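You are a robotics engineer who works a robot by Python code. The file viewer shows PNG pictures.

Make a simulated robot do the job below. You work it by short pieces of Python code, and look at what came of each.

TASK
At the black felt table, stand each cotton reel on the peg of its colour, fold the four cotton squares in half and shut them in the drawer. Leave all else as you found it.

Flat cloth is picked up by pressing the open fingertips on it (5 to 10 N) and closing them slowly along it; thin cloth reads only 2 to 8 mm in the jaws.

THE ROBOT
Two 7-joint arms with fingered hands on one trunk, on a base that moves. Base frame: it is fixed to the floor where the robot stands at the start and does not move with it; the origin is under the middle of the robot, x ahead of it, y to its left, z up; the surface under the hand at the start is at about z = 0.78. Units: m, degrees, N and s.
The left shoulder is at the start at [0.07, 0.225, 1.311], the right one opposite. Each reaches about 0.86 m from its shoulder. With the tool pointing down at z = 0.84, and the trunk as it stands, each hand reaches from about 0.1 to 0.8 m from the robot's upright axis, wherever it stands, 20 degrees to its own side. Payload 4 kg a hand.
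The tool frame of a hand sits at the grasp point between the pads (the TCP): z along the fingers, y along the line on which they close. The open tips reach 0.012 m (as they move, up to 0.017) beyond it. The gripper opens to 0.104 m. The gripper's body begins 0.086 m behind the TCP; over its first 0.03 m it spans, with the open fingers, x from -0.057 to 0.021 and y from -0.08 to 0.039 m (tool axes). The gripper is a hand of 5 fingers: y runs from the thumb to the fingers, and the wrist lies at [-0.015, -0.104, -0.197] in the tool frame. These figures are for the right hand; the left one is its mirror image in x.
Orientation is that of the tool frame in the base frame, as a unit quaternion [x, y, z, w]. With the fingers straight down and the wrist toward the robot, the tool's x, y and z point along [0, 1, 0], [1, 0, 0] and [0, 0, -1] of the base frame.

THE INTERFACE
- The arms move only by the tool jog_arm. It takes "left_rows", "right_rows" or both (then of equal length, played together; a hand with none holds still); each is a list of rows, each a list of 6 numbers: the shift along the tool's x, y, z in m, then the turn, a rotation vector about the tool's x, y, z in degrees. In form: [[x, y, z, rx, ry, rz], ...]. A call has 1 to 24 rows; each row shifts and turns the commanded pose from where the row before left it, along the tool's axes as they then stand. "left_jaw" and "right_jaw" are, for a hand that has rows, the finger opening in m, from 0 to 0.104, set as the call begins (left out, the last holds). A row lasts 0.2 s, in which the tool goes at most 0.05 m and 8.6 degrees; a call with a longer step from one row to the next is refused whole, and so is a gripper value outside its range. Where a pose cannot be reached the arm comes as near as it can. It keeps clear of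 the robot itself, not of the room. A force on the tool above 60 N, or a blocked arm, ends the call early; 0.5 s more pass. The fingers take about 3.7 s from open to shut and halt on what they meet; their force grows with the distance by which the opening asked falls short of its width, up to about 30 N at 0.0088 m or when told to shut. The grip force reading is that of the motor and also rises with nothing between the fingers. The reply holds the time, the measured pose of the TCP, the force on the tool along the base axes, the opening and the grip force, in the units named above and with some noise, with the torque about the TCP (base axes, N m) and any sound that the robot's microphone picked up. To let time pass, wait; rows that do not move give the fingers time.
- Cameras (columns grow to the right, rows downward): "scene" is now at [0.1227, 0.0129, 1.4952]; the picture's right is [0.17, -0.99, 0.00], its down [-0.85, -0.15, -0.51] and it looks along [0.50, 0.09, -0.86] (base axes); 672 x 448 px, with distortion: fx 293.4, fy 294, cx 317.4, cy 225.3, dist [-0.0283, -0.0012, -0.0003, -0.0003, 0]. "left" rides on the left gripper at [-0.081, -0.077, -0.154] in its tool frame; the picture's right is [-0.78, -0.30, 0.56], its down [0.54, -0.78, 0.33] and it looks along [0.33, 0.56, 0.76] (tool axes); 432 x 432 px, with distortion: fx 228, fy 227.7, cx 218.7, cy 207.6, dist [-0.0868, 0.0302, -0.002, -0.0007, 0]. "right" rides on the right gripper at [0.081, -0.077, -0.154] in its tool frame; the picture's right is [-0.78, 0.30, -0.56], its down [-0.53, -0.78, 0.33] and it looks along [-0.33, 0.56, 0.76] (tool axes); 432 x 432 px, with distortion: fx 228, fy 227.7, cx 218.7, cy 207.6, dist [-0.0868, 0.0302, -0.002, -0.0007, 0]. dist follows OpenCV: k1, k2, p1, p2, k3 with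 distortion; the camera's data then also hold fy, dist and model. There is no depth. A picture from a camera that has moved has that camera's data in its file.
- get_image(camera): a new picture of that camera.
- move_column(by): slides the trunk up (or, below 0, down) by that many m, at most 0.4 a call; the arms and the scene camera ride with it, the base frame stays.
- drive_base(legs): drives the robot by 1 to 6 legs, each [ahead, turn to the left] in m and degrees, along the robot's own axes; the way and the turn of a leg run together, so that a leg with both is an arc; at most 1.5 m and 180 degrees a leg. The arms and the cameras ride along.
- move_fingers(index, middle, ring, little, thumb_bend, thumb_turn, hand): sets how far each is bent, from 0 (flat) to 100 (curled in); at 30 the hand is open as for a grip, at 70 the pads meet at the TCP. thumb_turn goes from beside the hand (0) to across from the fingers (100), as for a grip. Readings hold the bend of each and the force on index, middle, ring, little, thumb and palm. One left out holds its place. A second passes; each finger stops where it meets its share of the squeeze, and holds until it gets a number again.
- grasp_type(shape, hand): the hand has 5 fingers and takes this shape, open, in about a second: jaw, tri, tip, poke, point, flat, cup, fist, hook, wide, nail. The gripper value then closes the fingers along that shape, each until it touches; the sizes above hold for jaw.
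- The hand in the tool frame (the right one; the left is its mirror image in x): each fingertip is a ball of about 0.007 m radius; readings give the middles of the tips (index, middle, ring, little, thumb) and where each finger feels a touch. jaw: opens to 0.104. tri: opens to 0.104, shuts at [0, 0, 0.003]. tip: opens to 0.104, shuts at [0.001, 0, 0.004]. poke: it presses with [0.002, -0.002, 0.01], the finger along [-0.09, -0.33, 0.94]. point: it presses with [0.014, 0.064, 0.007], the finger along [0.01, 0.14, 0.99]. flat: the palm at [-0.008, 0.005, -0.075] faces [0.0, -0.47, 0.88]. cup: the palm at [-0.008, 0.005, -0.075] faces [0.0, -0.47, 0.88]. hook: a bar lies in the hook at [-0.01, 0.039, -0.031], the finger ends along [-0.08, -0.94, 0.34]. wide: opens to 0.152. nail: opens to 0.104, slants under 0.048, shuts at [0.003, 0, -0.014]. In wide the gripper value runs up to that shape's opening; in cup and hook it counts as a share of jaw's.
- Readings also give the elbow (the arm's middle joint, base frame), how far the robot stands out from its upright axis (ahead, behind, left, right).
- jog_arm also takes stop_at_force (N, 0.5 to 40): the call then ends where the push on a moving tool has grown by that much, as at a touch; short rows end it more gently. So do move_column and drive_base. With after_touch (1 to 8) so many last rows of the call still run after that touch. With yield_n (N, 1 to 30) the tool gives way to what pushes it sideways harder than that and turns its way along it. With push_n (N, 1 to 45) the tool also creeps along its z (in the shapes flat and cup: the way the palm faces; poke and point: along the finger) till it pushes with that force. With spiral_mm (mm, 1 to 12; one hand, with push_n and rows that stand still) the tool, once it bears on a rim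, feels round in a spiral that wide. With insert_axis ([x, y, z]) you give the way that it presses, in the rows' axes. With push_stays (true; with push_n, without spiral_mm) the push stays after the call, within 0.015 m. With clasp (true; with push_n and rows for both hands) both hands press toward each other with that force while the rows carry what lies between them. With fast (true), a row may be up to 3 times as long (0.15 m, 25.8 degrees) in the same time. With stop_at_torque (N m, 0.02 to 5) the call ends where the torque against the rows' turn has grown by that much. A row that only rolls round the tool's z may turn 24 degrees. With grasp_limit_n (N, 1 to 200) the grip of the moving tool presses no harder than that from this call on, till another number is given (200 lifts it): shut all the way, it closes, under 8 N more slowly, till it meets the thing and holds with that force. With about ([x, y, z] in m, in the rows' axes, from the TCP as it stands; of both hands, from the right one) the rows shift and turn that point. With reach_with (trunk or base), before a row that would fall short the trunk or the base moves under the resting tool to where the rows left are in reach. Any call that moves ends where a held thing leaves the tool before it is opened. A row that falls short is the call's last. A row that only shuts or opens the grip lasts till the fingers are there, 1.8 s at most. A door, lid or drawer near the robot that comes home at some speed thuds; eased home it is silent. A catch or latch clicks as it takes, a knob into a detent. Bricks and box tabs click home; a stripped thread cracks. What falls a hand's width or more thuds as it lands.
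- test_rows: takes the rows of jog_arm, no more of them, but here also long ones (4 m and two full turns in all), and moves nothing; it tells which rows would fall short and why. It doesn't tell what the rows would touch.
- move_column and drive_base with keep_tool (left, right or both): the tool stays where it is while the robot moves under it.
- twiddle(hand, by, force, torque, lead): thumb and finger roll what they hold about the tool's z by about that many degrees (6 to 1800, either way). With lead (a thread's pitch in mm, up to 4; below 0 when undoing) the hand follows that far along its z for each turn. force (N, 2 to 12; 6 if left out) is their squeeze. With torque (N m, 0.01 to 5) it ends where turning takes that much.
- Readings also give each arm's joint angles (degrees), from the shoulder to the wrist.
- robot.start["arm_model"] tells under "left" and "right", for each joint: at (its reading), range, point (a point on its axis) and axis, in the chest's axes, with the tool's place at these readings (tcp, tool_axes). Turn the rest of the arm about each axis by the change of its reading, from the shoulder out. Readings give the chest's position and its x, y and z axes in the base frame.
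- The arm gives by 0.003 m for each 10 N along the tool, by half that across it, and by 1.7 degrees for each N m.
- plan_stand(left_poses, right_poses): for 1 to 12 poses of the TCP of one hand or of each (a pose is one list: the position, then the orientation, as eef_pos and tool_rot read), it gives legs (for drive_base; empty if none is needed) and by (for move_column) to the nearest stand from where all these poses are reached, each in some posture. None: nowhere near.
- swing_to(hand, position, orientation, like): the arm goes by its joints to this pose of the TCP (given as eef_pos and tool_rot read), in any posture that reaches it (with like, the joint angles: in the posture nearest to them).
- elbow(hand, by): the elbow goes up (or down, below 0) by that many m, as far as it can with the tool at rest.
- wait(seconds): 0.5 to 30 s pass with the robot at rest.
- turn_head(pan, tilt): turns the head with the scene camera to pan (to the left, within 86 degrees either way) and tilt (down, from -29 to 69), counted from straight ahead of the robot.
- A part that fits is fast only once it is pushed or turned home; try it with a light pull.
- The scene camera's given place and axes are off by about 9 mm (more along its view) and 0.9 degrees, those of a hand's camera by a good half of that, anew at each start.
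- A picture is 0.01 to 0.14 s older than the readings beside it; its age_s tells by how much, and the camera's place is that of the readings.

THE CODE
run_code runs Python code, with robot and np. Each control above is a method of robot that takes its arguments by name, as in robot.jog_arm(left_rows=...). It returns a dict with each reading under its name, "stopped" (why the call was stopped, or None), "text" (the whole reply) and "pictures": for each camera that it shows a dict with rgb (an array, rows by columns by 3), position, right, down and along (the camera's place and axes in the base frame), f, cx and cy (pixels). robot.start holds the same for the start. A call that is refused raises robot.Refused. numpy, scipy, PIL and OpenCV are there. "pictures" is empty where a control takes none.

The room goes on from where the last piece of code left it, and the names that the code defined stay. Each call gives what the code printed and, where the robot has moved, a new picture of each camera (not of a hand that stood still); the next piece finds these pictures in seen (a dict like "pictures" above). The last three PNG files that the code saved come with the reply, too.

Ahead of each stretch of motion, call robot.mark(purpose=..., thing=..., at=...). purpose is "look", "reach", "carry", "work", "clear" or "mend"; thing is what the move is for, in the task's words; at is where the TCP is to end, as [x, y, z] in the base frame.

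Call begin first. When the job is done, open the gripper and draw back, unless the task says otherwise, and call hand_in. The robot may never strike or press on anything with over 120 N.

Request:
begin()

```text
The code runs in /workdir/runs/start0.
time_s: 0.0
left_eef_pos: [0.3785, 0.3992, 0.9866]
left_tool_rot: [0.707, 0.707, 0.0, 0.0]
left_wrist_force: [0.0, 0.0, 0.0]
left_wrist_torque: [0.0, 0.0, 0.0]
left_width: 0.1037
left_finger_force: 0.0
left_shape: jaw
left_bend: [30.0, 30.0, 30.0, 30.0, 30.0, 97.0]
left_finger forces: [0.0, 0.1, 0.0, 0.1, 0.0, 0.1]
left_fingertips: [[-0.0059, 0.058, 0.0029], [0.0108, 0.0593, 0.0031], [0.0276, 0.0597, -0.0002], [0.0432, 0.0574, -0.0193], [-0.0003, -0.059, 0.0017]]
left_joint angles: [-32.9, 51.0, 26.9, 130.3, 46.5, -66.0, 18.2]
left_elbow: [-0.024, 0.487, 1.133]
right_eef_pos: [0.44, -0.0328, 0.9888]
right_tool_rot: [0.707, 0.707, 0.0, 0.0]
right_wrist_force: [0.0, 0.0, 0.0]
right_wrist_torque: [0.0, 0.0, 0.0]
right_width: 0.1037
right_finger_force: 0.1
right_shape: jaw
right_bend: [30.0, 30.0, 30.0, 30.0, 30.0, 97.0]
right_finger forces: [0.0, 0.0, 0.0, 0.0, 0.0, 0.0]
right_fingertips: [[0.0062, 0.0576, 0.003], [-0.0111, 0.0587, 0.0043], [-0.0285, 0.0588, 0.0009], [-0.0428, 0.0568, -0.0192], [-0.0001, -0.0591, 0.0017]]
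right_joint angles: [7.1, -7.8, -31.9, 122.7, -21.6, -99.2, 21.9]
right_elbow: [0.127, -0.17, 0.99]
trunk travel left (down, up): [-0.806, 0.134]
robot x, y, heading: [-0.001, 0.0045, -0.1]
stands out: [0.52, 0.27, 0.56, 0.31]
chest position: [0.0001, 0.0002, 1.3111]
chest axes: [[1.0, 0.0, -0.0001], [0.0, 1.0, -0.0002], [0.0001, 0.0002, 1.0]]
head pan, tilt: [9.9, 59.5]
at 0 s; pictures: scene, right, left
```

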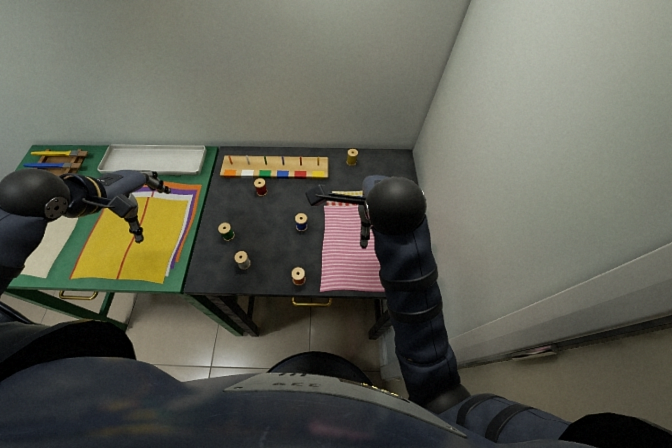

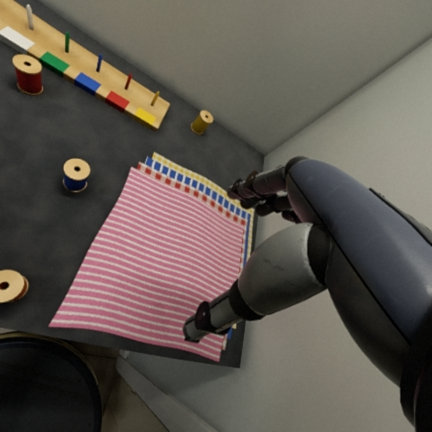

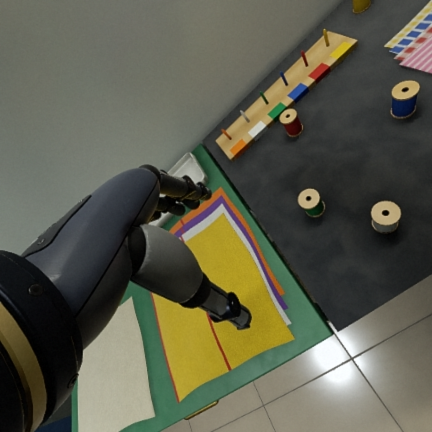

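```python
import numpy as np, cv2, json
from PIL import Image
st=robot.start
print(st.keys())
for k,v in st['pictures'].items():
    print(k,{kk:(vv if kk!='rgb' else vv.shape) for kk,vv in v.items()})
print(json.dumps(st['arm_model'],default=str))
def up(img,box=None,s=3,name='a.png'):
    if box is not None:
        x0,y0,x1,y1=box; img=img[y0:y1,x0:x1]
    im=cv2.resize(img,None,fx=s,fy=s,interpolation=cv2.INTER_CUBIC)
    Image.fromarray(im).save(name)
up(st['pictures']['scene']['rgb'],(170,130,440,350),4,'a.png')
up(st['pictures']['right']['rgb'],None,2.5,'b.png')
up(st['pictures']['left']['rgb'],None,2.5,'c.png')
```

```text
dict_keys(['stopped', 'text', 'time_s', 'left_eef_pos', 'left_tool_rot', 'left_wrist_force', 'left_wrist_torque', 'left_width', 'left_finger_force', 'left_shape', 'left_bend', 'left_finger forces', 'left_fingertips', 'left_joint angles', 'left_elbow', 'right_eef_pos', 'right_tool_rot', 'right_wrist_force', 'right_wrist_torque', 'right_width', 'right_finger_force', 'right_shape', 'right_bend', 'right_finger forces', 'right_fingertips', 'right_joint angles', 'right_elbow', 'trunk travel left (down, up)', 'robot x, y, heading', 'stands out', 'chest position', 'chest axes', 'head pan, tilt', 'pictures', 'arm_model'])
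scene {'position': array([0.1227, 0.0129, 1.4952]), 'right': array([ 1.711e-01, -9.853e-01,  2.000e-04]), 'down': array([-0.8489, -0.1475, -0.5075]), 'along': array([ 0.5   ,  0.0867, -0.8617]), 'f': 293.4, 'cx': 317.4, 'cy': 225.3, 'fy': 294.0, 'dist': array([-0.0283, -0.0012, -0.0003, -0.0003,  0.    ]), 'model': 'radial', 'age_s': 0.02, 'rgb': (448, 672, 3)}
right {'position': array([0.3625, 0.0484, 1.1429]), 'right': array([ 0.2948, -0.7768,  0.5565]), 'down': array([-0.7777, -0.5334, -0.3326]), 'along': array([ 0.5552, -0.3347, -0.7614]), 'f': 228.0, 'cx': 218.7, 'cy': 207.6, 'fy': 227.7, 'dist': array([-0.0868,  0.0302, -0.002 , -0.0007,  0.    ]), 'model': 'radial', 'age_s': 0.047, 'rgb': (432, 432, 3)}
left {'position': array([0.3015, 0.3175, 1.1408]), 'right': array([-0.2971, -0.7754, -0.5572]), 'down': array([-0.7759,  0.5362, -0.3325]), 'along': array([ 0.5565,  0.3336, -0.7609]), 'f': 228.0, 'cx': 218.7, 'cy': 207.6, 'fy': 227.7, 'dist': array([-0.0868,  0.0302, -0.002 , -0.0007,  0.    ]), 'model': 'radial', 'age_s': 0.033, 'rgb': (432, 432, 3)}
{"left": {"at": [-32.85, 51.01, 26.88, 130.31, 46.53, -66.0, 18.21], "range": [[-66.0, 170.0], [-23.0, 147.0], [-147.0, 147.0], [2.0, 144.0], [-164.0, 164.0], [-115.0, 115.0], [-172.0, 172.0]], "point": [[0.0699, 0.1548, 0.0001], [0.0699, 0.2248, 0.0001], [0.0361, 0.3017, -0.0522], [-0.024, 0.487, -0.178], [0.076, 0.4741, -0.1689], [0.2736, 0.4139, -0.1271], [0.3068, 0.4139, -0.171]], "axis": [[0.0, -1.0, -0.0002], [0.8401, 0.0001, -0.5424], [0.3413, -0.7773, 0.5285], [0.0039, -0.561, -0.8278], [-0.9375, 0.2859, -0.1982], [-0.2498, -0.9498, -0.1886], [-0.6026, 0.0, 0.798]], "slides": [false, false, false, false, false, false, false], "tcp": [0.3783, 0.3989, -0.3243], "tool_axes": [[0.0005, 1.0, 0.0003], [1.0, -0.0005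, 0.001], [0.001, 0.0003, -1.0]]}, "right": {"at": [7.14, -7.77, -31.9, 122.65, -21.59, -99.18, 21.89], "range": [[-66.0, 170.0], [-23.0, 147.0], [-147.0, 147.0], [2.0, 144.0], [-164.0, 164.0], [-115.0, 115.0], [-172.0, 172.0]], "point": [[0.0699, -0.1552, 0.0], [0.0699, -0.2252, 0.0], [0.0821, -0.2118, -0.0973], [0.1272, -0.1701, -0.3209], [0.2013, -0.1257, -0.2681], [0.3352, -0.0482, -0.125], [0.3683, -0.0482, -0.1689]], "axis": [[0.0, -1.0, -0.0002], [-0.9922, 0.0, -0.1244], [0.1232, 0.1354, -0.9831], [0.5386, -0.8412, -0.0483], [0.6353, 0.3678, 0.6791], [0.2972, -0.928, 0.2245], [0.6023, -0.0002, -0.7983]], "slides": [false, false, false, false, false, false, false], "tcp": [0.4398, -0.0332, -0.3222], "tool_axes": [[0.0004, 1.0, 0.0], [1.0, -0.0004, 0.0006], [0.0006, 0.0, -1.0]]}}
at 0 s; pictures: a.png, b.png, c.png
```

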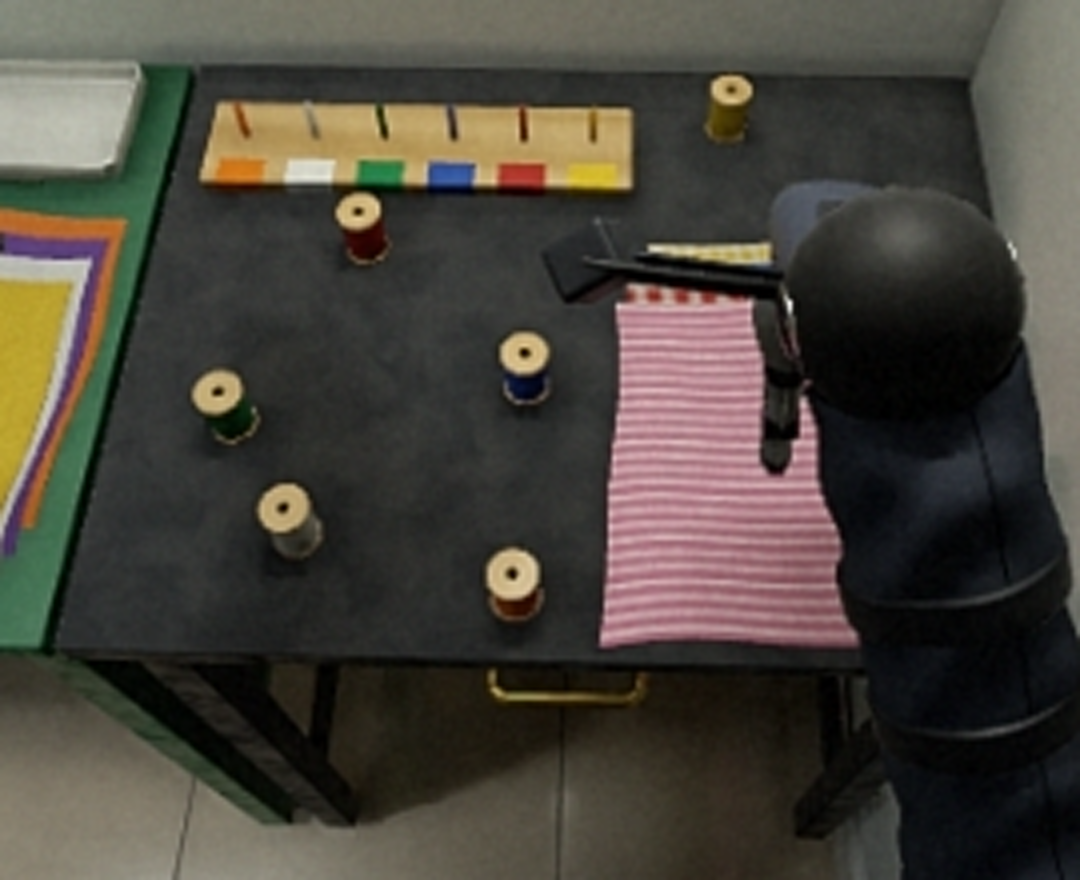

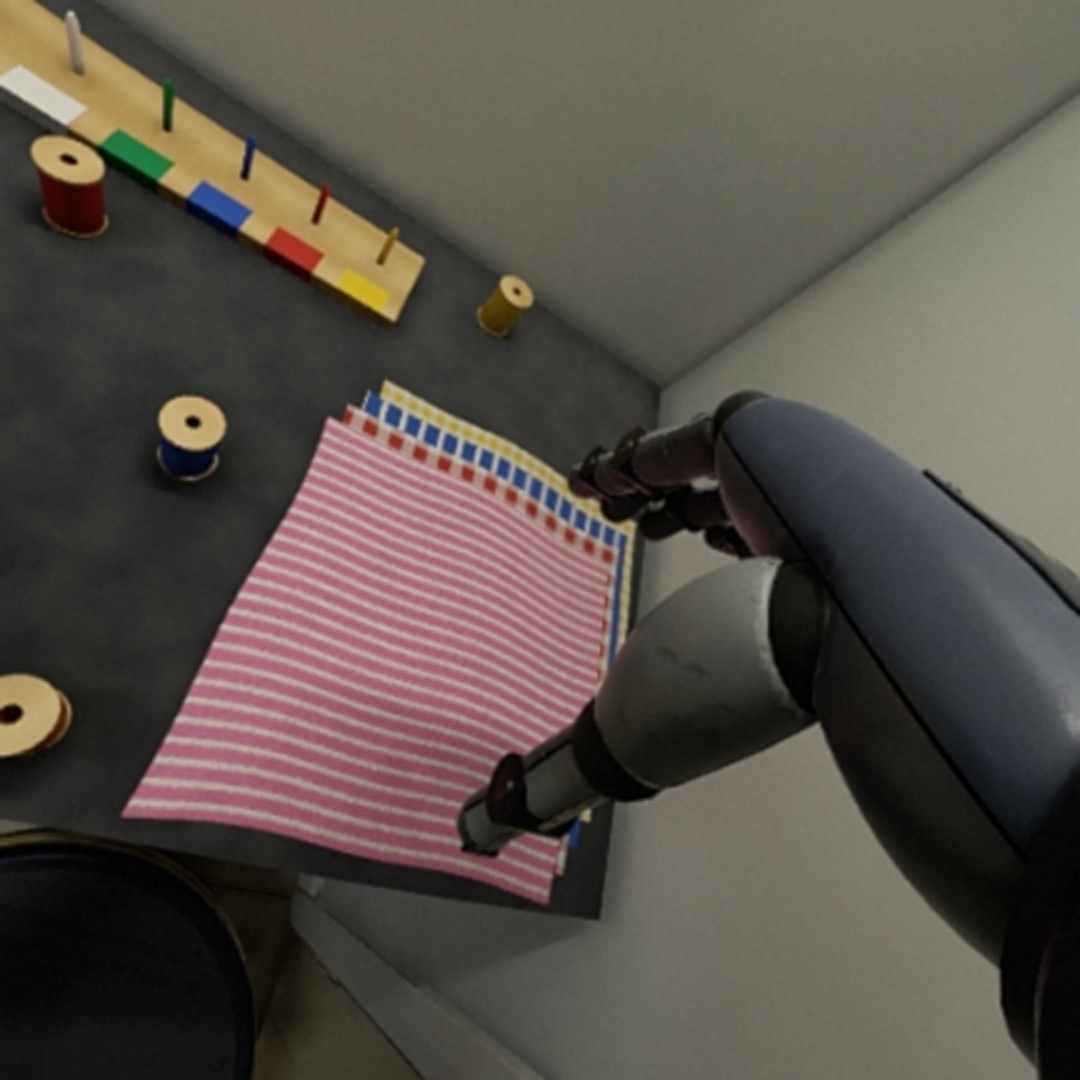

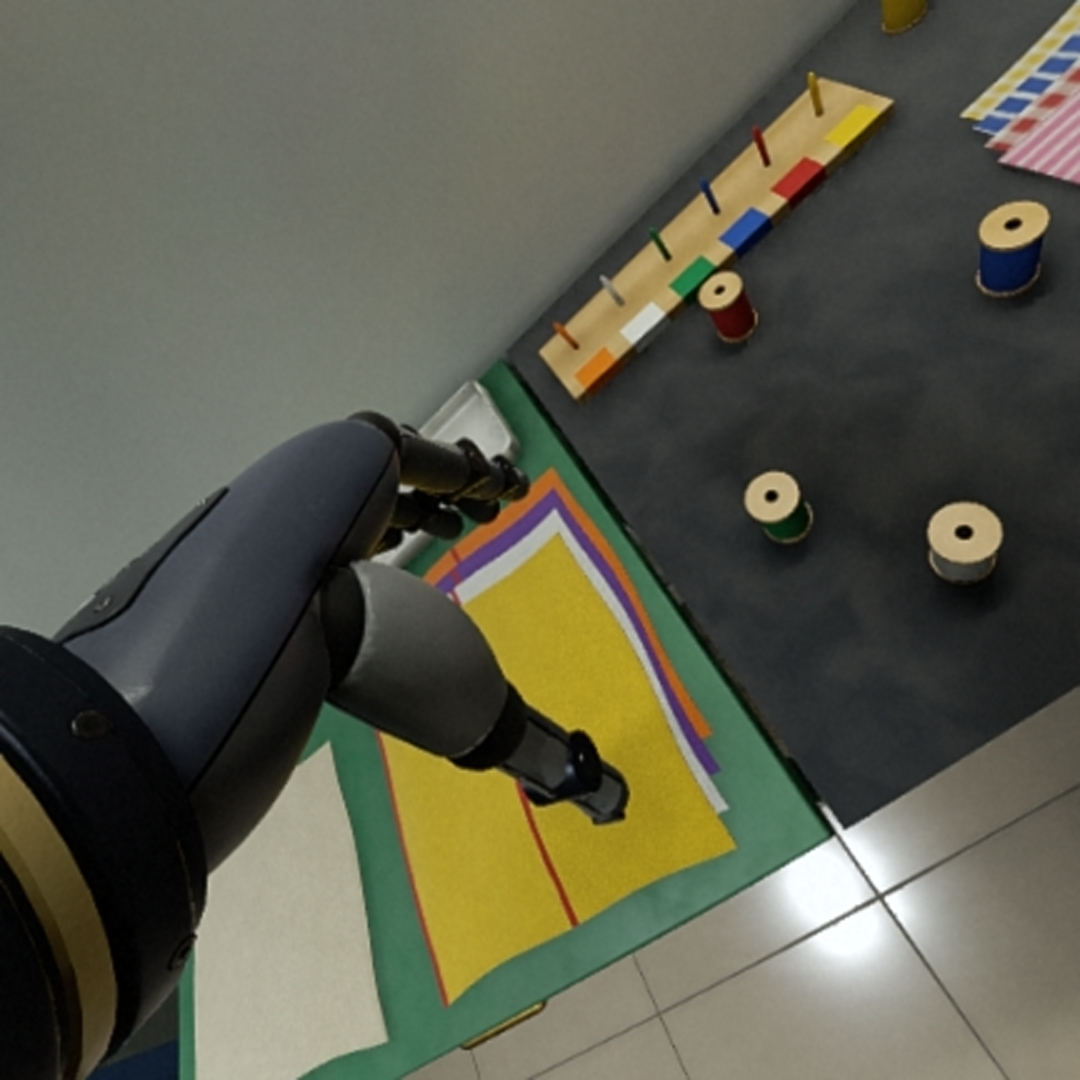

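```python
from scipy.spatial.transform import Rotation as Rot
from scipy.optimize import least_squares
np.set_printoptions(precision=4,suppress=True,linewidth=160)
def Kof(c): return np.array([[c['f'],0,c['cx']],[0,c.get('fy',c['f']),c['cy']],[0,0,1.]])
def Rof(c):
    R=np.array([c['right'],c['down'],c['along']]).T
    U,_,Vt=np.linalg.svd(R); return U@Vt
def ray(c,uv):
    p=cv2.undistortPointsIter(np.array([[uv]],float),Kof(c),np.array(c['dist'],float),None,None,(3,100,1e-10))[0,0]
    d=Rof(c)@np.array([p[0],p[1],1.]); return np.array(c['position'],float),d/np.linalg.norm(d)
def onz(c,uv,z):
    o,d=ray(c,uv); return o+d*(z-o[2])/d[2]
def proj(c,P):
    P=np.atleast_2d(np.array(P,float)); q=(P-np.array(c['position']))@Rof(c)
    uv,_=cv2.projectPoints(q,np.zeros(3),np.zeros(3),Kof(c),np.array(c['dist'],float)); return uv[:,0].squeeze()
def tri(*obs):
    A=np.zeros((3,3));b=np.zeros(3);rs=[]
    for c,uv in obs:
        o,d=ray(c,uv);M=np.eye(3)-np.outer(d,d);A+=M;b+=M@o;rs.append((o,M))
    P=np.linalg.solve(A,b); return P,[round(float(np.linalg.norm(M@(P-o))),4) for o,M in rs]
def zoom(img,box,s=6,name='a.png',grid=10,pts=None,gamma=1.0):
    x0,y0,x1,y1=box
    im=cv2.resize(img[y0:y1,x0:x1],None,fx=s,fy=s,interpolation=cv2.INTER_CUBIC).copy()
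    if gamma!=1: im=(255*(im/255.)**gamma).astype(np.uint8)
    if grid:
        for x in range((x0+grid-1)//grid*grid,x1,grid):
            X=int((x-x0+.5)*s); cv2.line(im,(X,0),(X,8),(0,255,255),1); cv2.putText(im,str(x),(X-12,20),0,0.36,(0,255,255),1)
            for y in range((y0+grid-1)//grid*grid,y1,grid):
                cv2.circle(im,(X,int((y-y0+.5)*s)),1,(0,255,255),-1)
        for y in range((y0+grid-1)//grid*grid,y1,grid):
            Y=int((y-y0+.5)*s); cv2.line(im,(0,Y),(8,Y),(0,255,255),1); cv2.putText(im,str(y),(10,Y+4),0,0.36,(0,255,255),1)
    if pts is not None:
        for p in np.atleast_2d(pts):
            cv2.drawMarker(im,(int((p[0]-x0+.5)*s),int((p[1]-y0+.5)*s)),(255,0,255),cv2.MARKER_CROSS,9,1)
    Image.fromarray(im).save(name); return im
S0,R0,L0=[st['pictures'][k] for k in('scene','right','left')]
zoom(S0['rgb'],(210,135,370,245),7,'a.png')
zoom(R0['rgb'],(0,0,230,200),5,'b.png')
zoom(L0['rgb'],(200,0,432,240),5,'c.png')
```

```text
at 0 s; pictures: a.png, b.png, c.png
```

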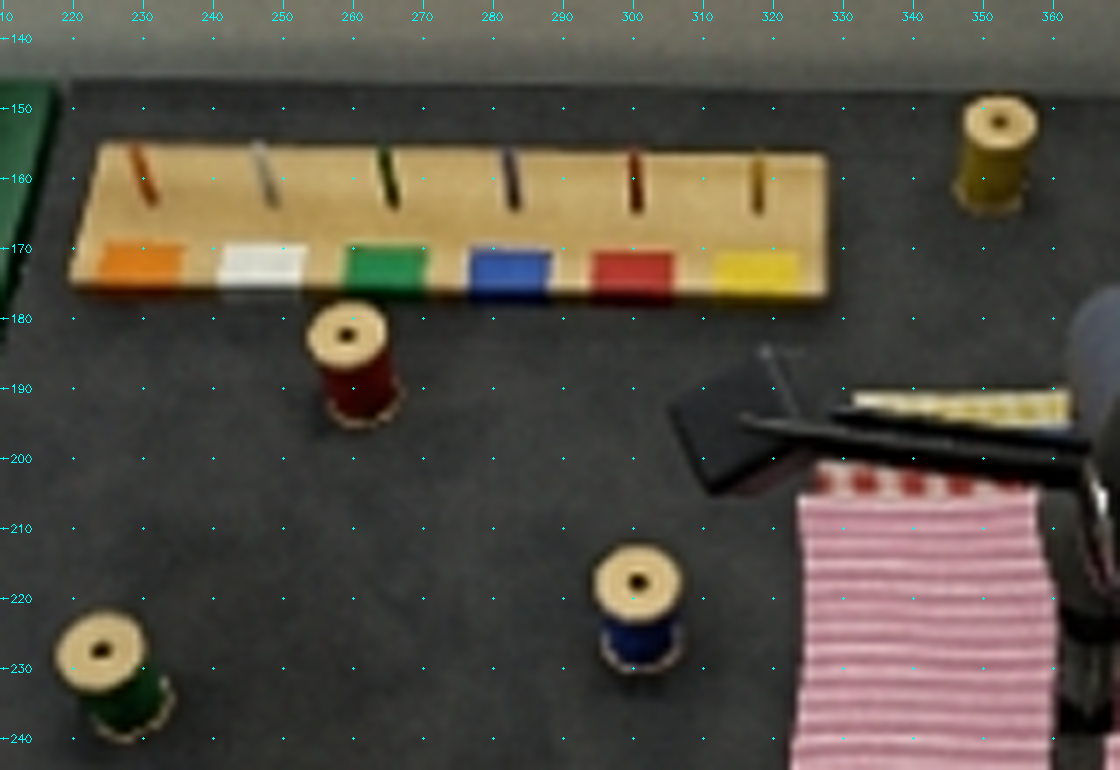

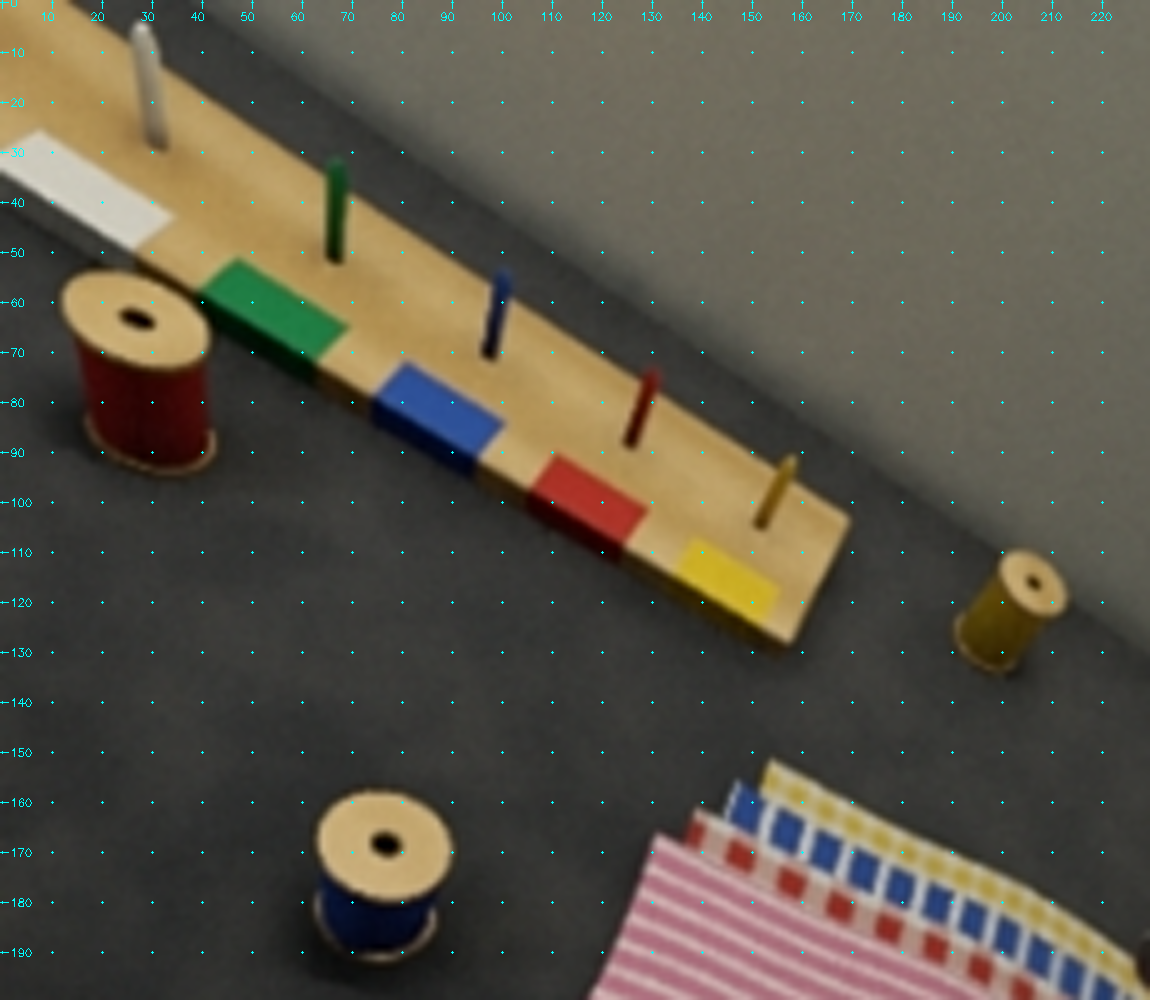

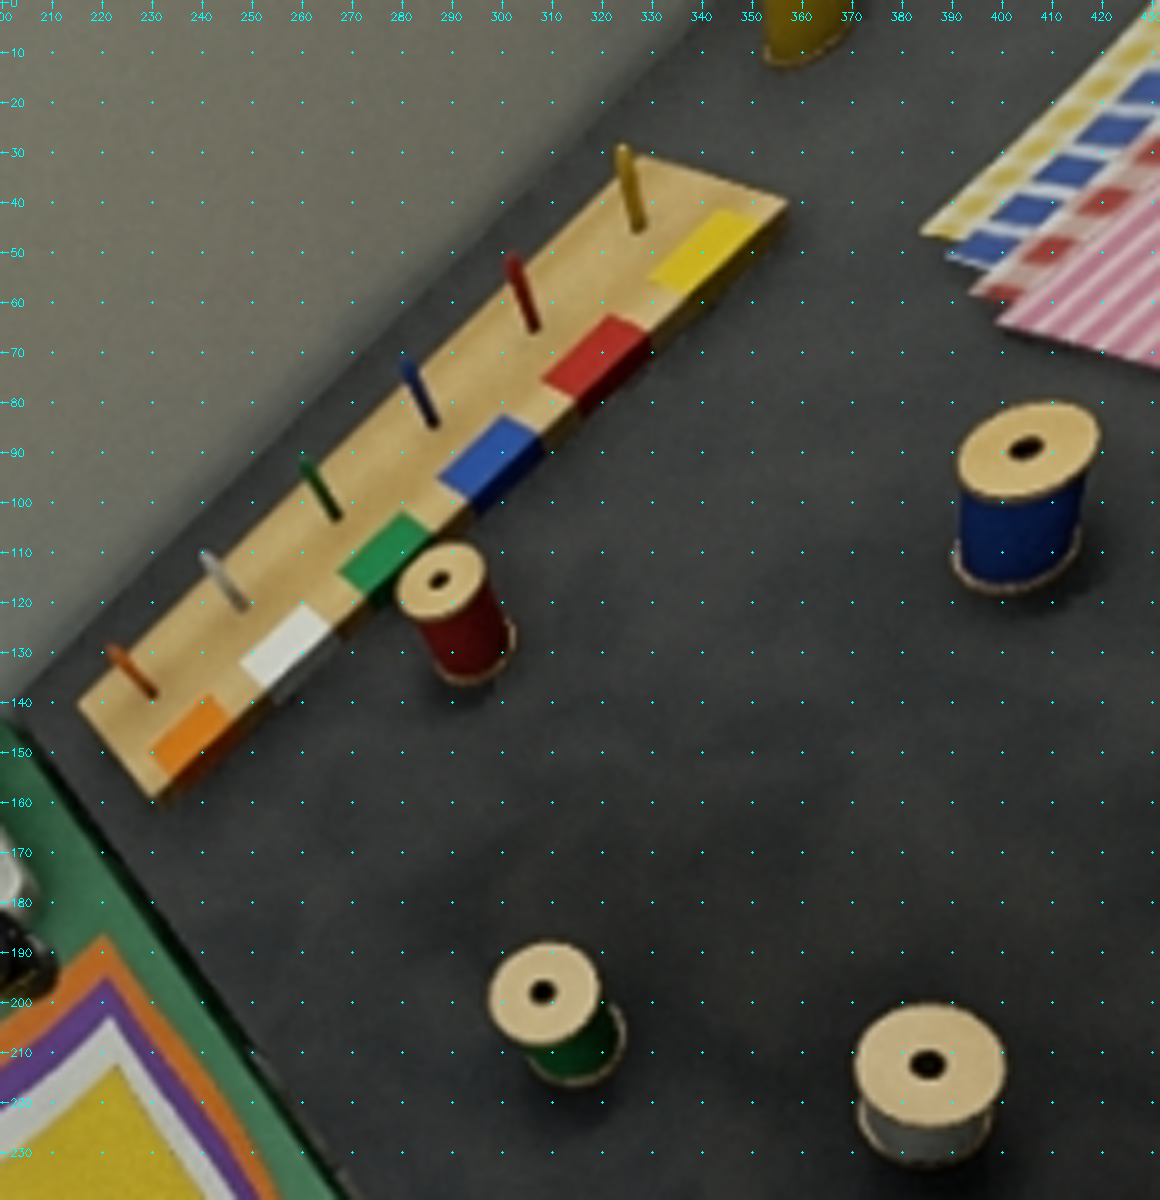

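```python
def zp(box,s,X,Y): return (box[0]+X/s-.5, box[1]+Y/s-.5)
bs=(210,135,370,245);br=(0,0,230,200);bl=(200,0,432,240)
def darkc(img,uv,r=3.5):
    g=img.astype(float).mean(2); u,v=uv
    for _ in range(4):
        x0,y0=int(round(u))-int(r+1),int(round(v))-int(r+1); n=2*int(r+1)+1
        yy,xx=np.mgrid[y0:y0+n,x0:x0+n]; ok=(xx>=0)&(yy>=0)&(xx<g.shape[1])&(yy<g.shape[0])
        p=g[np.clip(yy,0,g.shape[0]-1),np.clip(xx,0,g.shape[1]-1)]; m=((xx-u)**2+(yy-v)**2<=r*r)&ok
        hi=np.percentile(p[m],85); w=np.clip(hi*0.85-p,0,None)*m
        u,v=(w*xx).sum()/w.sum(),(w*yy).sum()/w.sum()
    return (u,v)
obs={}
def add(n,k,uv): obs.setdefault(n,{})[k]=tuple(np.round(uv,2))
for n,X in dict(red=(347,334),blue=(637,582),green=(101,650),yellow=(999,121)).items(): add('reel_'+n,'S',darkc(S0['rgb'],zp(bs,7,*X),2.6))
add('reel_white','S',darkc(S0['rgb'],(170+283/4-.5,130+508/4-.5),2.8)); add('reel_orange','S',darkc(S0['rgb'],(170+512/4-.5,130+574/4-.5),2.8))
for n,X,r in [('red',(137,319),5.5),('blue',(386,844),5.5),('yellow',(1034,583),3)]: add('reel_'+n,'R',darkc(R0['rgb'],zp(br,5,*X),r))
add('reel_orange','R',darkc(R0['rgb'],(9/2.5,714/2.5),6))
for n,X,r in [('red',(439,580),4),('blue',(1026,448),5.5),('green',(542,992),5),('white',(928,1064),6)]: add('reel_'+n,'L',darkc(L0['rgb'],zp(bl,5,*X),r))
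cols=['orange','white','green','blue','red','yellow']
for n,X in zip(cols,[(153,203),(274,205),(394,206),(516,208),(637,210),(758,211)]): add('pegb_'+n,'S',zp(bs,7,*X))
for n,X in zip(cols[1:],[(157,147),(335,259),(490,355),(631,444),(761,525)]): add('pegb_'+n,'R',zp(br,5,*X))
for n,X in zip(cols,[(152,694),(243,608),(336,518),(433,425),(534,329),(639,229)]): add('pegb_'+n,'L',zp(bl,5,*X))
for n,X in zip(cols,[(135,147),(258,144),(383,148),(509,149),(634,151),(760,152)]): add('pegt_'+n,'S',zp(bs,7,*X))
for n,X in zip(cols[1:],[(141,24),(338,160),(504,272),(654,371),(791,457)]): add('pegt_'+n,'R',zp(br,5,*X))
for n,X in zip(cols,[(110,647),(204,553),(304,461),(406,362),(511,255),(623,146)]): add('pegt_'+n,'L',zp(bl,5,*X))
add('b_fr','S',zp(bs,7,828,296));add('b_fr','R',zp(br,5,791,644));add('b_fr','L',zp(bl,5,789,202))
add('b_br','S',zp(bs,7,826,155));add('b_br','R',zp(br,5,851,519))
add('b_fl','S',zp(bs,7,68,284));add('b_fl','L',zp(bl,5,154,797))
add('b_bl','S',zp(bs,7,100,144));add('b_bl','L',zp(bl,5,77,704))
add('pink_bl','S',zp(bs,7,797,495));add('pink_bl','R',zp(br,5,657,833));add('pink_bl','L',zp(bl,5,995,322))
add('yel_bl','S',zp(bs,7,853,393));add('yel_bl','R',zp(br,5,771,758));add('yel_bl','L',zp(bl,5,919,233))
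add('pink_fl','S',(170+600/4-.5,130+646/4-.5));add('pink_fl','R',(122/2.5-.5,815/2.5-.5))
add('tab_fl','S',(170+54/4-.5,130+649/4-.5));add('tab_fl','L',(844/2.5-.5,829/2.5-.5))
add('tab_br','S',(170+972/4-.5,130+79/4-.5));add('tab_br','R',(662/2.5-.5,390/2.5-.5))
C0=dict(S=S0,R=R0,L=L0)
for n,o in obs.items():
    P,r=tri(*[(C0[k],uv) for k,uv in o.items()]); print(n,list(o),P,r)
zoom(S0['rgb'],(170,250,430,360),4,'a.png',gamma=0.55)
zoom(R0['rgb'],(0,130,290,432),4,'b.png',gamma=0.7)
```

```text
reel_red ['S', 'R', 'L'] [0.6158 0.2687 0.8262] [0.0064, 0.0035, 0.0031]
reel_blue ['S', 'R', 'L'] [0.5197 0.1276 0.8243] [0.0067, 0.0054, 0.0016]
reel_green ['S', 'L'] [0.4548 0.3182 0.8336] [0.0033, 0.0033]
reel_yellow ['S', 'R'] [0.8085 0.0138 0.8037] [0.0053, 0.0053]
reel_white ['S', 'L'] [0.385  0.2532 0.8304] [0.0024, 0.0024]
reel_orange ['S', 'R'] [0.358  0.0985 0.8615] [0.0015, 0.0015]
pegb_orange ['S', 'L'] [0.6994 0.3862 0.7962] [0.005, 0.005]
pegb_white ['S', 'R', 'L'] [0.7061 0.3326 0.7944] [0.0068, 0.0037, 0.0035]
pegb_green ['S', 'R', 'L'] [0.7157 0.2793 0.7934] [0.0068, 0.0035, 0.0035]
pegb_blue ['S', 'R', 'L'] [0.725  0.2253 0.7924] [0.0065, 0.0032, 0.0035]
pegb_red ['S', 'R', 'L'] [0.7341 0.171  0.7912] [0.0068, 0.0035, 0.0034]
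pegb_yellow ['S', 'R', 'L'] [0.7432 0.1165 0.7905] [0.0073, 0.0038, 0.0035]
pegt_orange ['S', 'L'] [0.702  0.3864 0.8291] [0.0051, 0.0051]
pegt_white ['S', 'R', 'L'] [0.7062 0.3322 0.8321] [0.0073, 0.0033, 0.0047]
pegt_green ['S', 'R', 'L'] [0.7157 0.2791 0.8295] [0.0071, 0.0025, 0.0052]
pegt_blue ['S', 'R', 'L'] [0.7253 0.2253 0.828 ] [0.0075, 0.0029, 0.0051]
pegt_red ['S', 'R', 'L'] [0.734  0.1709 0.8279] [0.0073, 0.0034, 0.0041]
pegt_yellow ['S', 'R', 'L'] [0.7428 0.1165 0.8279] [0.0073, 0.0028, 0.0046]
b_fr ['S', 'R', 'L'] [0.7022 0.0789 0.7879] [0.0069, 0.0039, 0.003]
b_br ['S', 'R'] [0.8515 0.0998 0.7261] [0.0033, 0.0033]
b_fl ['S', 'L'] [0.6438 0.4055 0.8006] [0.0055, 0.0055]
b_bl ['S', 'L'] [0.73   0.4213 0.7946] [0.0063, 0.0063]
pink_bl ['S', 'R', 'L'] [0.5977 0.0767 0.783 ] [0.0074, 0.0055, 0.0019]
yel_bl ['S', 'R', 'L'] [0.6573 0.0607 0.7784] [0.008, 0.005, 0.0031]
pink_fl ['S', 'R'] [0.3379 0.0451 0.8209] [0.0, 0.0]
tab_fl ['S', 'L'] [0.2877 0.3787 0.7898] [0.0009, 0.0009]
tab_br ['S', 'R'] [ 0.871  -0.1813  0.7835] [0.0075, 0.0075]
at 0 s; pictures: a.png, b.png
```

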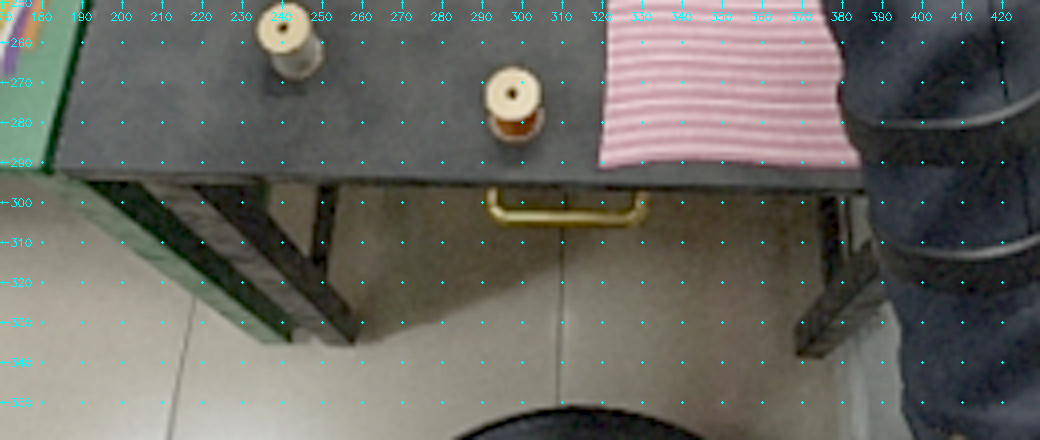

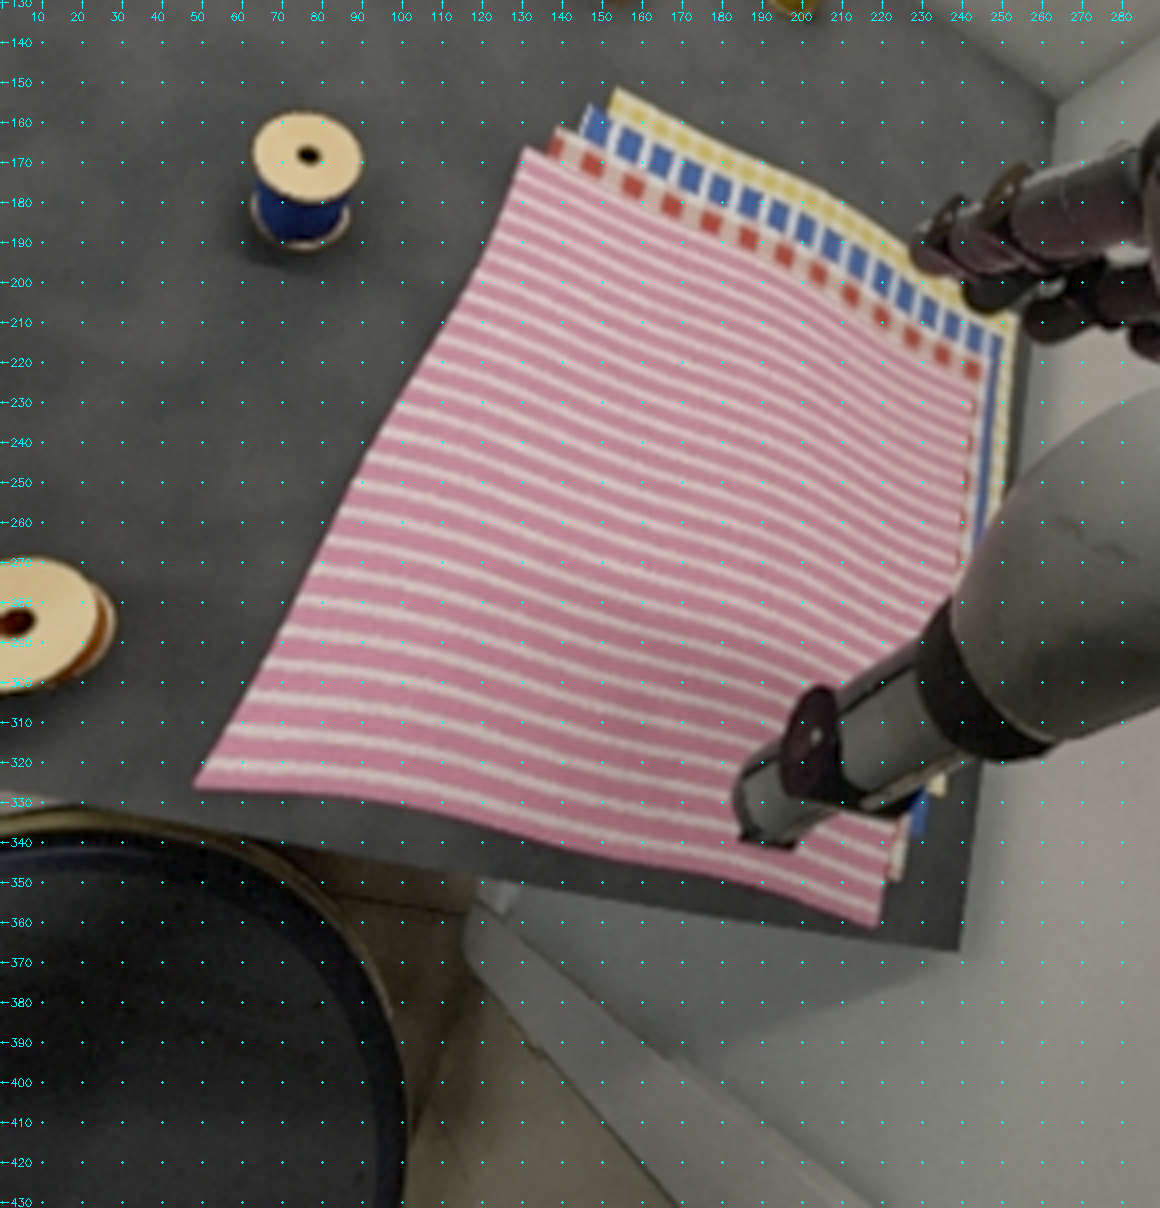

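```python
def corr(c,d):
    # d: rotvec (3, camera axes, rad) + shift (3, camera axes)
    R=Rof(c); R2=R@Rot.from_rotvec(d[:3]).as_matrix(); o=dict(c)
    o['position']=np.array(c['position'])+R@d[3:]; o['right'],o['down'],o['along']=R2.T; return o
add('pink_fr','R',(878/4-.5,130+927/4-.5)); add('tab_fr','R',(959/4-.5,130+951/4-.5))
obs['pink_fl']['R']=(193/4-.5,130+787/4-.5)
names=[n for n,o in obs.items() if len(o)>1]
grp=lambda n: 'reel' if n.startswith('reel') else 'pegt' if n.startswith('pegt') else 'board' if n.startswith(('pegb','b_')) else 'tab' if n.startswith('tab') else 'cloth'
G=['reel','pegt','board','tab','cloth']
P0=np.array([tri(*[(C0[k],uv) for k,uv in obs[n].items()])[0][:2] for n in names])
def res(x):
    D={k:x[6*i:6*i+6] for i,k in enumerate('SRL')}; Z=dict(zip(G,x[18:23])); P=x[23:].reshape(-1,2); r=[]
    C={k:corr(C0[k],D[k]) for k in D}
    for n,p in zip(names,P):
        s={'reel':.25,'pegt':.7,'board':.5,'tab':1.2,'cloth':1.2}[grp(n)]
        for k,uv in obs[n].items(): r+=list((proj(C[k],[*p,Z[grp(n)]])-uv)/s)
    for k in D:
        f=1 if k=='S' else .55
        r+=list(D[k][:3]/(np.radians(.55)*f))+list(D[k][3:]/(0.0055*f))
    r.append((Z['cloth']-Z['tab']-0.003)/0.002)
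    return np.array(r)
x0=np.r_[np.zeros(18),.826,.829,.792,.78,.783,P0.ravel()]
s=least_squares(res,x0,loss='soft_l1',x_scale=0.01); x=s.x
D0={k:x[6*i:6*i+6] for i,k in enumerate('SRL')}
for k in D0: print(k,np.degrees(D0[k][:3]),D0[k][3:])
Z0=dict(zip(G,x[18:23])); print(Z0, np.sqrt((res(x)**2).mean()))
W={n:np.r_[p,Z0[grp(n)]] for n,p in zip(names,x[23:].reshape(-1,2))}
d=W['pegb_orange']-W['pegb_yellow']; print('peg row angle',np.degrees(np.arctan2(-d[0],d[1])),np.linalg.norm(d)/5)
Cc={k:corr(C0[k],D0[k]) for k in D0}
for n in('pink_fr','tab_fr'): W[n]=onz(Cc['R'],obs[n]['R'],Z0['tab'])
d=W['tab_fl']-W['tab_fr']; TH=np.arctan2(-d[0],d[1]); print('table angle',np.degrees(TH),np.linalg.norm(d))
def toT(p): c,s_=np.cos(TH),np.sin(TH); p=np.array(p,float); return np.array([c*p[0]+s_*p[1],-s_*p[0]+c*p[1],*p[2:]])
def toB(p): c,s_=np.cos(TH),np.sin(TH); p=np.array(p,float); return np.array([c*p[0]-s_*p[1],s_*p[0]+c*p[1],*p[2:]])
for n,p in W.items(): print(n,p,toT(p))
for z in(0.68,0.72): print('handle',z,toT(onz(Cc['S'],(293,303),z)),toT(onz(Cc['S'],(329,304),z)))
print('base front',[toT(onz(Cc['S'],(313,351),z)) for z in(0.2,0.3,0.4)])
for uv in[(258,336),(249,336),(368,338),(376,339),(244,335)]: print('leg foot',toT(onz(Cc['S'],uv,0)))
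for uv in[(378,345),(382,370),(400,380)]: print('wall foot',toT(onz(Cc['S'],uv,0)))
print(robot.test_rows(left_rows=[[-0.1,0.1,0.05,0,0,0]]))
zoom(S0['rgb'],(340,200,672,448),3,'a.png',gamma=0.6,grid=20)
```

```text
S [-0.3068  0.4116  0.2422] [-0.0028  0.0053  0.0005]
R [ 0.195   0.0131 -0.0462] [-0.0001 -0.0014  0.0064]
L [0.002  0.1051 0.0255] [-0.0006  0.0001 -0.0069]
{'reel': np.float64(0.8253572908573632), 'pegt': np.float64(0.8317235016960216), 'board': np.float64(0.794100554846201), 'tab': np.float64(0.7808097740147236), 'cloth': np.float64(0.7840235376409724)} 0.3872674984314429
peg row angle 8.408732385012767 0.05446763675986892
table angle 8.130630073731218 0.6376862318090363
reel_red [0.6138 0.2644 0.8254] [0.6451 0.1749 0.8254]
reel_blue [0.5166 0.1238 0.8254] [0.5289 0.0495 0.8254]
reel_green [0.4537 0.316  0.8254] [0.4938 0.2487 0.8254]
reel_yellow [0.7769 0.0121 0.8254] [ 0.7708 -0.0979  0.8254]
reel_white [0.3812 0.2495 0.8254] [0.4127 0.1931 0.8254]
reel_orange [0.3626 0.1012 0.8254] [0.3732 0.0489 0.8254]
pegb_orange [0.6961 0.382  0.7941] [0.7431 0.2797 0.7941]
pegb_white [0.7031 0.3277 0.7941] [0.7423 0.225  0.7941]
pegb_green [0.7117 0.2743 0.7941] [0.7434 0.1709 0.7941]
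pegb_blue [0.72   0.2206 0.7941] [0.744  0.1166 0.7941]
pegb_red [0.7278 0.1666 0.7941] [0.7441 0.0619 0.7941]
pegb_yellow [0.7359 0.1126 0.7941] [0.7445 0.0074 0.7941]
pegt_orange [0.6939 0.3807 0.8317] [0.7408 0.2787 0.8317]
pegt_white [0.7029 0.3277 0.8317] [0.7422 0.225  0.8317]
pegt_green [0.7099 0.2738 0.8317] [0.7415 0.1707 0.8317]
pegt_blue [0.7175 0.2203 0.8317] [0.7414 0.1166 0.8317]
pegt_red [0.7259 0.1665 0.8317] [0.7421 0.0621 0.8317]
pegt_yellow [0.7345 0.113  0.8317] [0.7431 0.0079 0.8317]
b_fr [0.6933 0.0762 0.7941] [ 0.6971 -0.0226  0.7941]
b_br [0.7731 0.088  0.7941] [ 0.7778 -0.0222  0.7941]
b_fl [0.6442 0.4031 0.7941] [0.6947 0.308  0.7941]
b_bl [0.7248 0.4162 0.7941] [0.7763 0.3095 0.7941]
pink_bl [0.5939 0.0729 0.784 ] [ 0.5982 -0.0118  0.784 ]
yel_bl [0.6495 0.0581 0.784 ] [ 0.6512 -0.0343  0.784 ]
pink_fl [0.3401 0.0436 0.784 ] [ 0.3428 -0.005   0.784 ]
tab_fl [0.2835 0.3786 0.7808] [0.3342 0.3347 0.7808]
tab_br [ 0.8668 -0.1835  0.7808] [ 0.8322 -0.3042  0.7808]
pink_fr [ 0.3719 -0.2085  0.7808] [ 0.3387 -0.259   0.7808]
tab_fr [ 0.3737 -0.2527  0.7808] [ 0.3342 -0.303   0.7808]
handle 0.68 [0.3403 0.0675 0.68  ] [ 0.3399 -0.0325  0.68  ]
handle 0.72 [0.3294 0.0641 0.72  ] [ 0.329 -0.031  0.72 ]
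base front [array([0.2755, 0.0142, 0.2   ]), array([0.2633, 0.0129, 0.3   ]), array([0.2512, 0.0117, 0.4   ])]
leg foot [ 0.3607  0.285  -0.    ]
leg foot [0.3594 0.3286 0.    ]
leg foot [ 0.364  -0.2474  0.    ]
leg foot [ 0.3601 -0.2859  0.    ]
leg foot [0.3634 0.3535 0.    ]
wall foot [ 0.3329 -0.2935  0.    ]
wall foot [ 0.2244 -0.3038  0.    ]
wall foot [ 0.1842 -0.3826  0.    ]
{'stopped': None, 'text': 'every row is in reach\nleft fingertips at the last pose, as now bent (base frame): [[0.536, 0.293, 0.934], [0.537, 0.31, 0.933], [0.538, 0.327, 0.937], [0.535, 0.342, 0.956], [0.419, 0.299, 0.935]]', 'every row is in reach': '', 'left fingertips at the last pose, as now bent (base frame)': [[0.536, 0.293, 0.934], [0.537, 0.31, 0.933], [0.538, 0.327, 0.937], [0.535, 0.342, 0.956], [0.419, 0.299, 0.935]], 'pictures': {}}
at 0 s; pictures: scene, a.png
```

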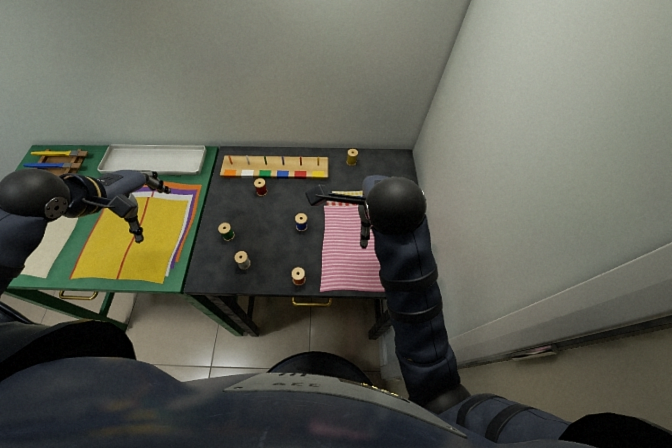

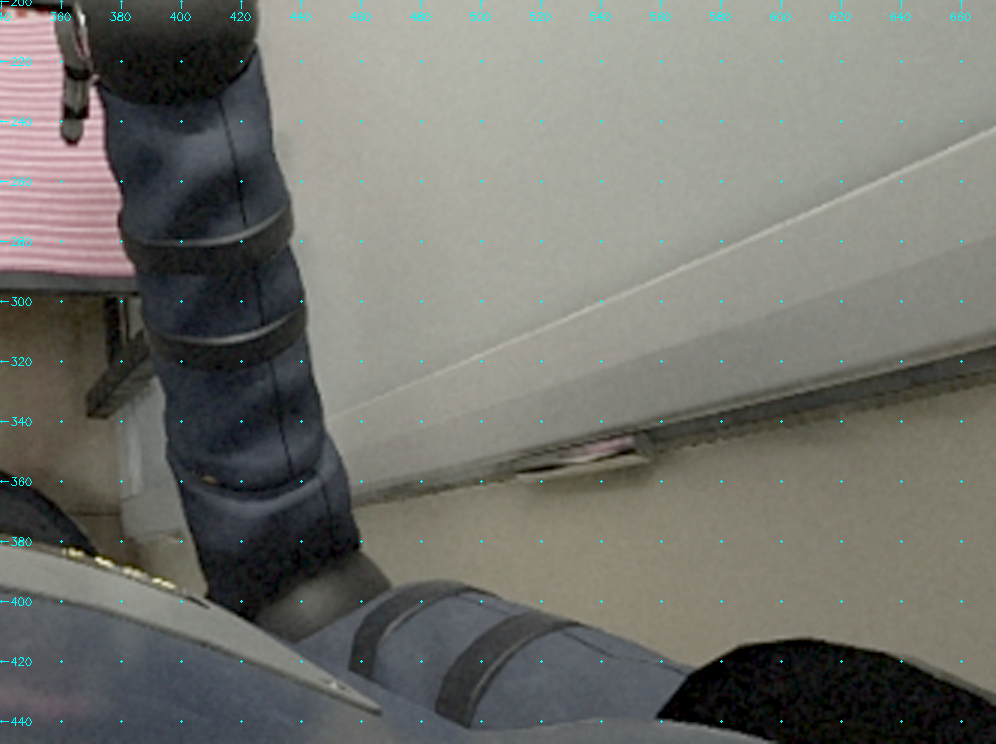

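```python
robot.mark(purpose='look',thing='free floor left of the black felt table',at=list(st['left_eef_pos']))
r=robot.turn_head(pan=80,tilt=42)
print(r['text'])
p=robot.get_image(camera='scene')['pictures']['scene']; SL=p
zoom(p['rgb'],(0,0,672,448),2,'a.png',grid=40,gamma=0.7)
```

```text
time_s: 1.8
left_eef_pos: [0.3785, 0.3993, 0.9866]
left_tool_rot: [0.707, 0.707, 0.0, 0.0]
left_wrist_force: [0.1, 0.0, 0.0]
left_wrist_torque: [0.0, 0.01, 0.0]
left_width: 0.1037
left_finger_force: 0.0
left_shape: jaw
left_bend: [30.0, 30.0, 30.0, 30.0, 30.0, 97.0]
left_finger forces: [0.1, 0.1, 0.0, 0.0, 0.0, 0.0]
left_fingertips: [[-0.0059, 0.058, 0.0029], [0.0108, 0.0593, 0.0031], [0.0276, 0.0597, -0.0002], [0.0432, 0.0574, -0.0193], [-0.0003, -0.059, 0.0017]]
left_joint angles: [-32.9, 51.0, 26.9, 130.3, 46.5, -66.0, 18.2]
left_elbow: [-0.024, 0.487, 1.133]
right_eef_pos: [0.4399, -0.0328, 0.9888]
right_tool_rot: [0.707, 0.707, 0.0, 0.0]
right_wrist_force: [0.0, 0.0, 0.0]
right_wrist_torque: [-0.01, -0.01, -0.02]
right_width: 0.1037
right_finger_force: 0.1
right_shape: jaw
right_bend: [30.0, 30.0, 30.0, 30.0, 30.0, 97.0]
right_finger forces: [0.0, 0.0, 0.0, 0.0, 0.0, 0.1]
right_fingertips: [[0.0062, 0.0576, 0.003], [-0.0111, 0.0587, 0.0043], [-0.0285, 0.0588, 0.0009], [-0.0428, 0.0568, -0.0192], [-0.0001, -0.0591, 0.0017]]
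right_joint angles: [7.1, -7.8, -31.9, 122.7, -21.6, -99.2, 21.9]
right_elbow: [0.127, -0.17, 0.99]
trunk travel left (down, up): [-0.806, 0.134]
robot x, y, heading: [-0.001, 0.0045, -0.1]
stands out: [0.52, 0.27, 0.56, 0.31]
chest position: [0.0001, 0.0003, 1.3111]
chest axes: [[1.0, 0.0, -0.0001], [0.0, 1.0, -0.0002], [0.0001, 0.0002, 1.0]]
head pan, tilt: [79.9, 42.0]
at 2 s; pictures: scene, a.png
```

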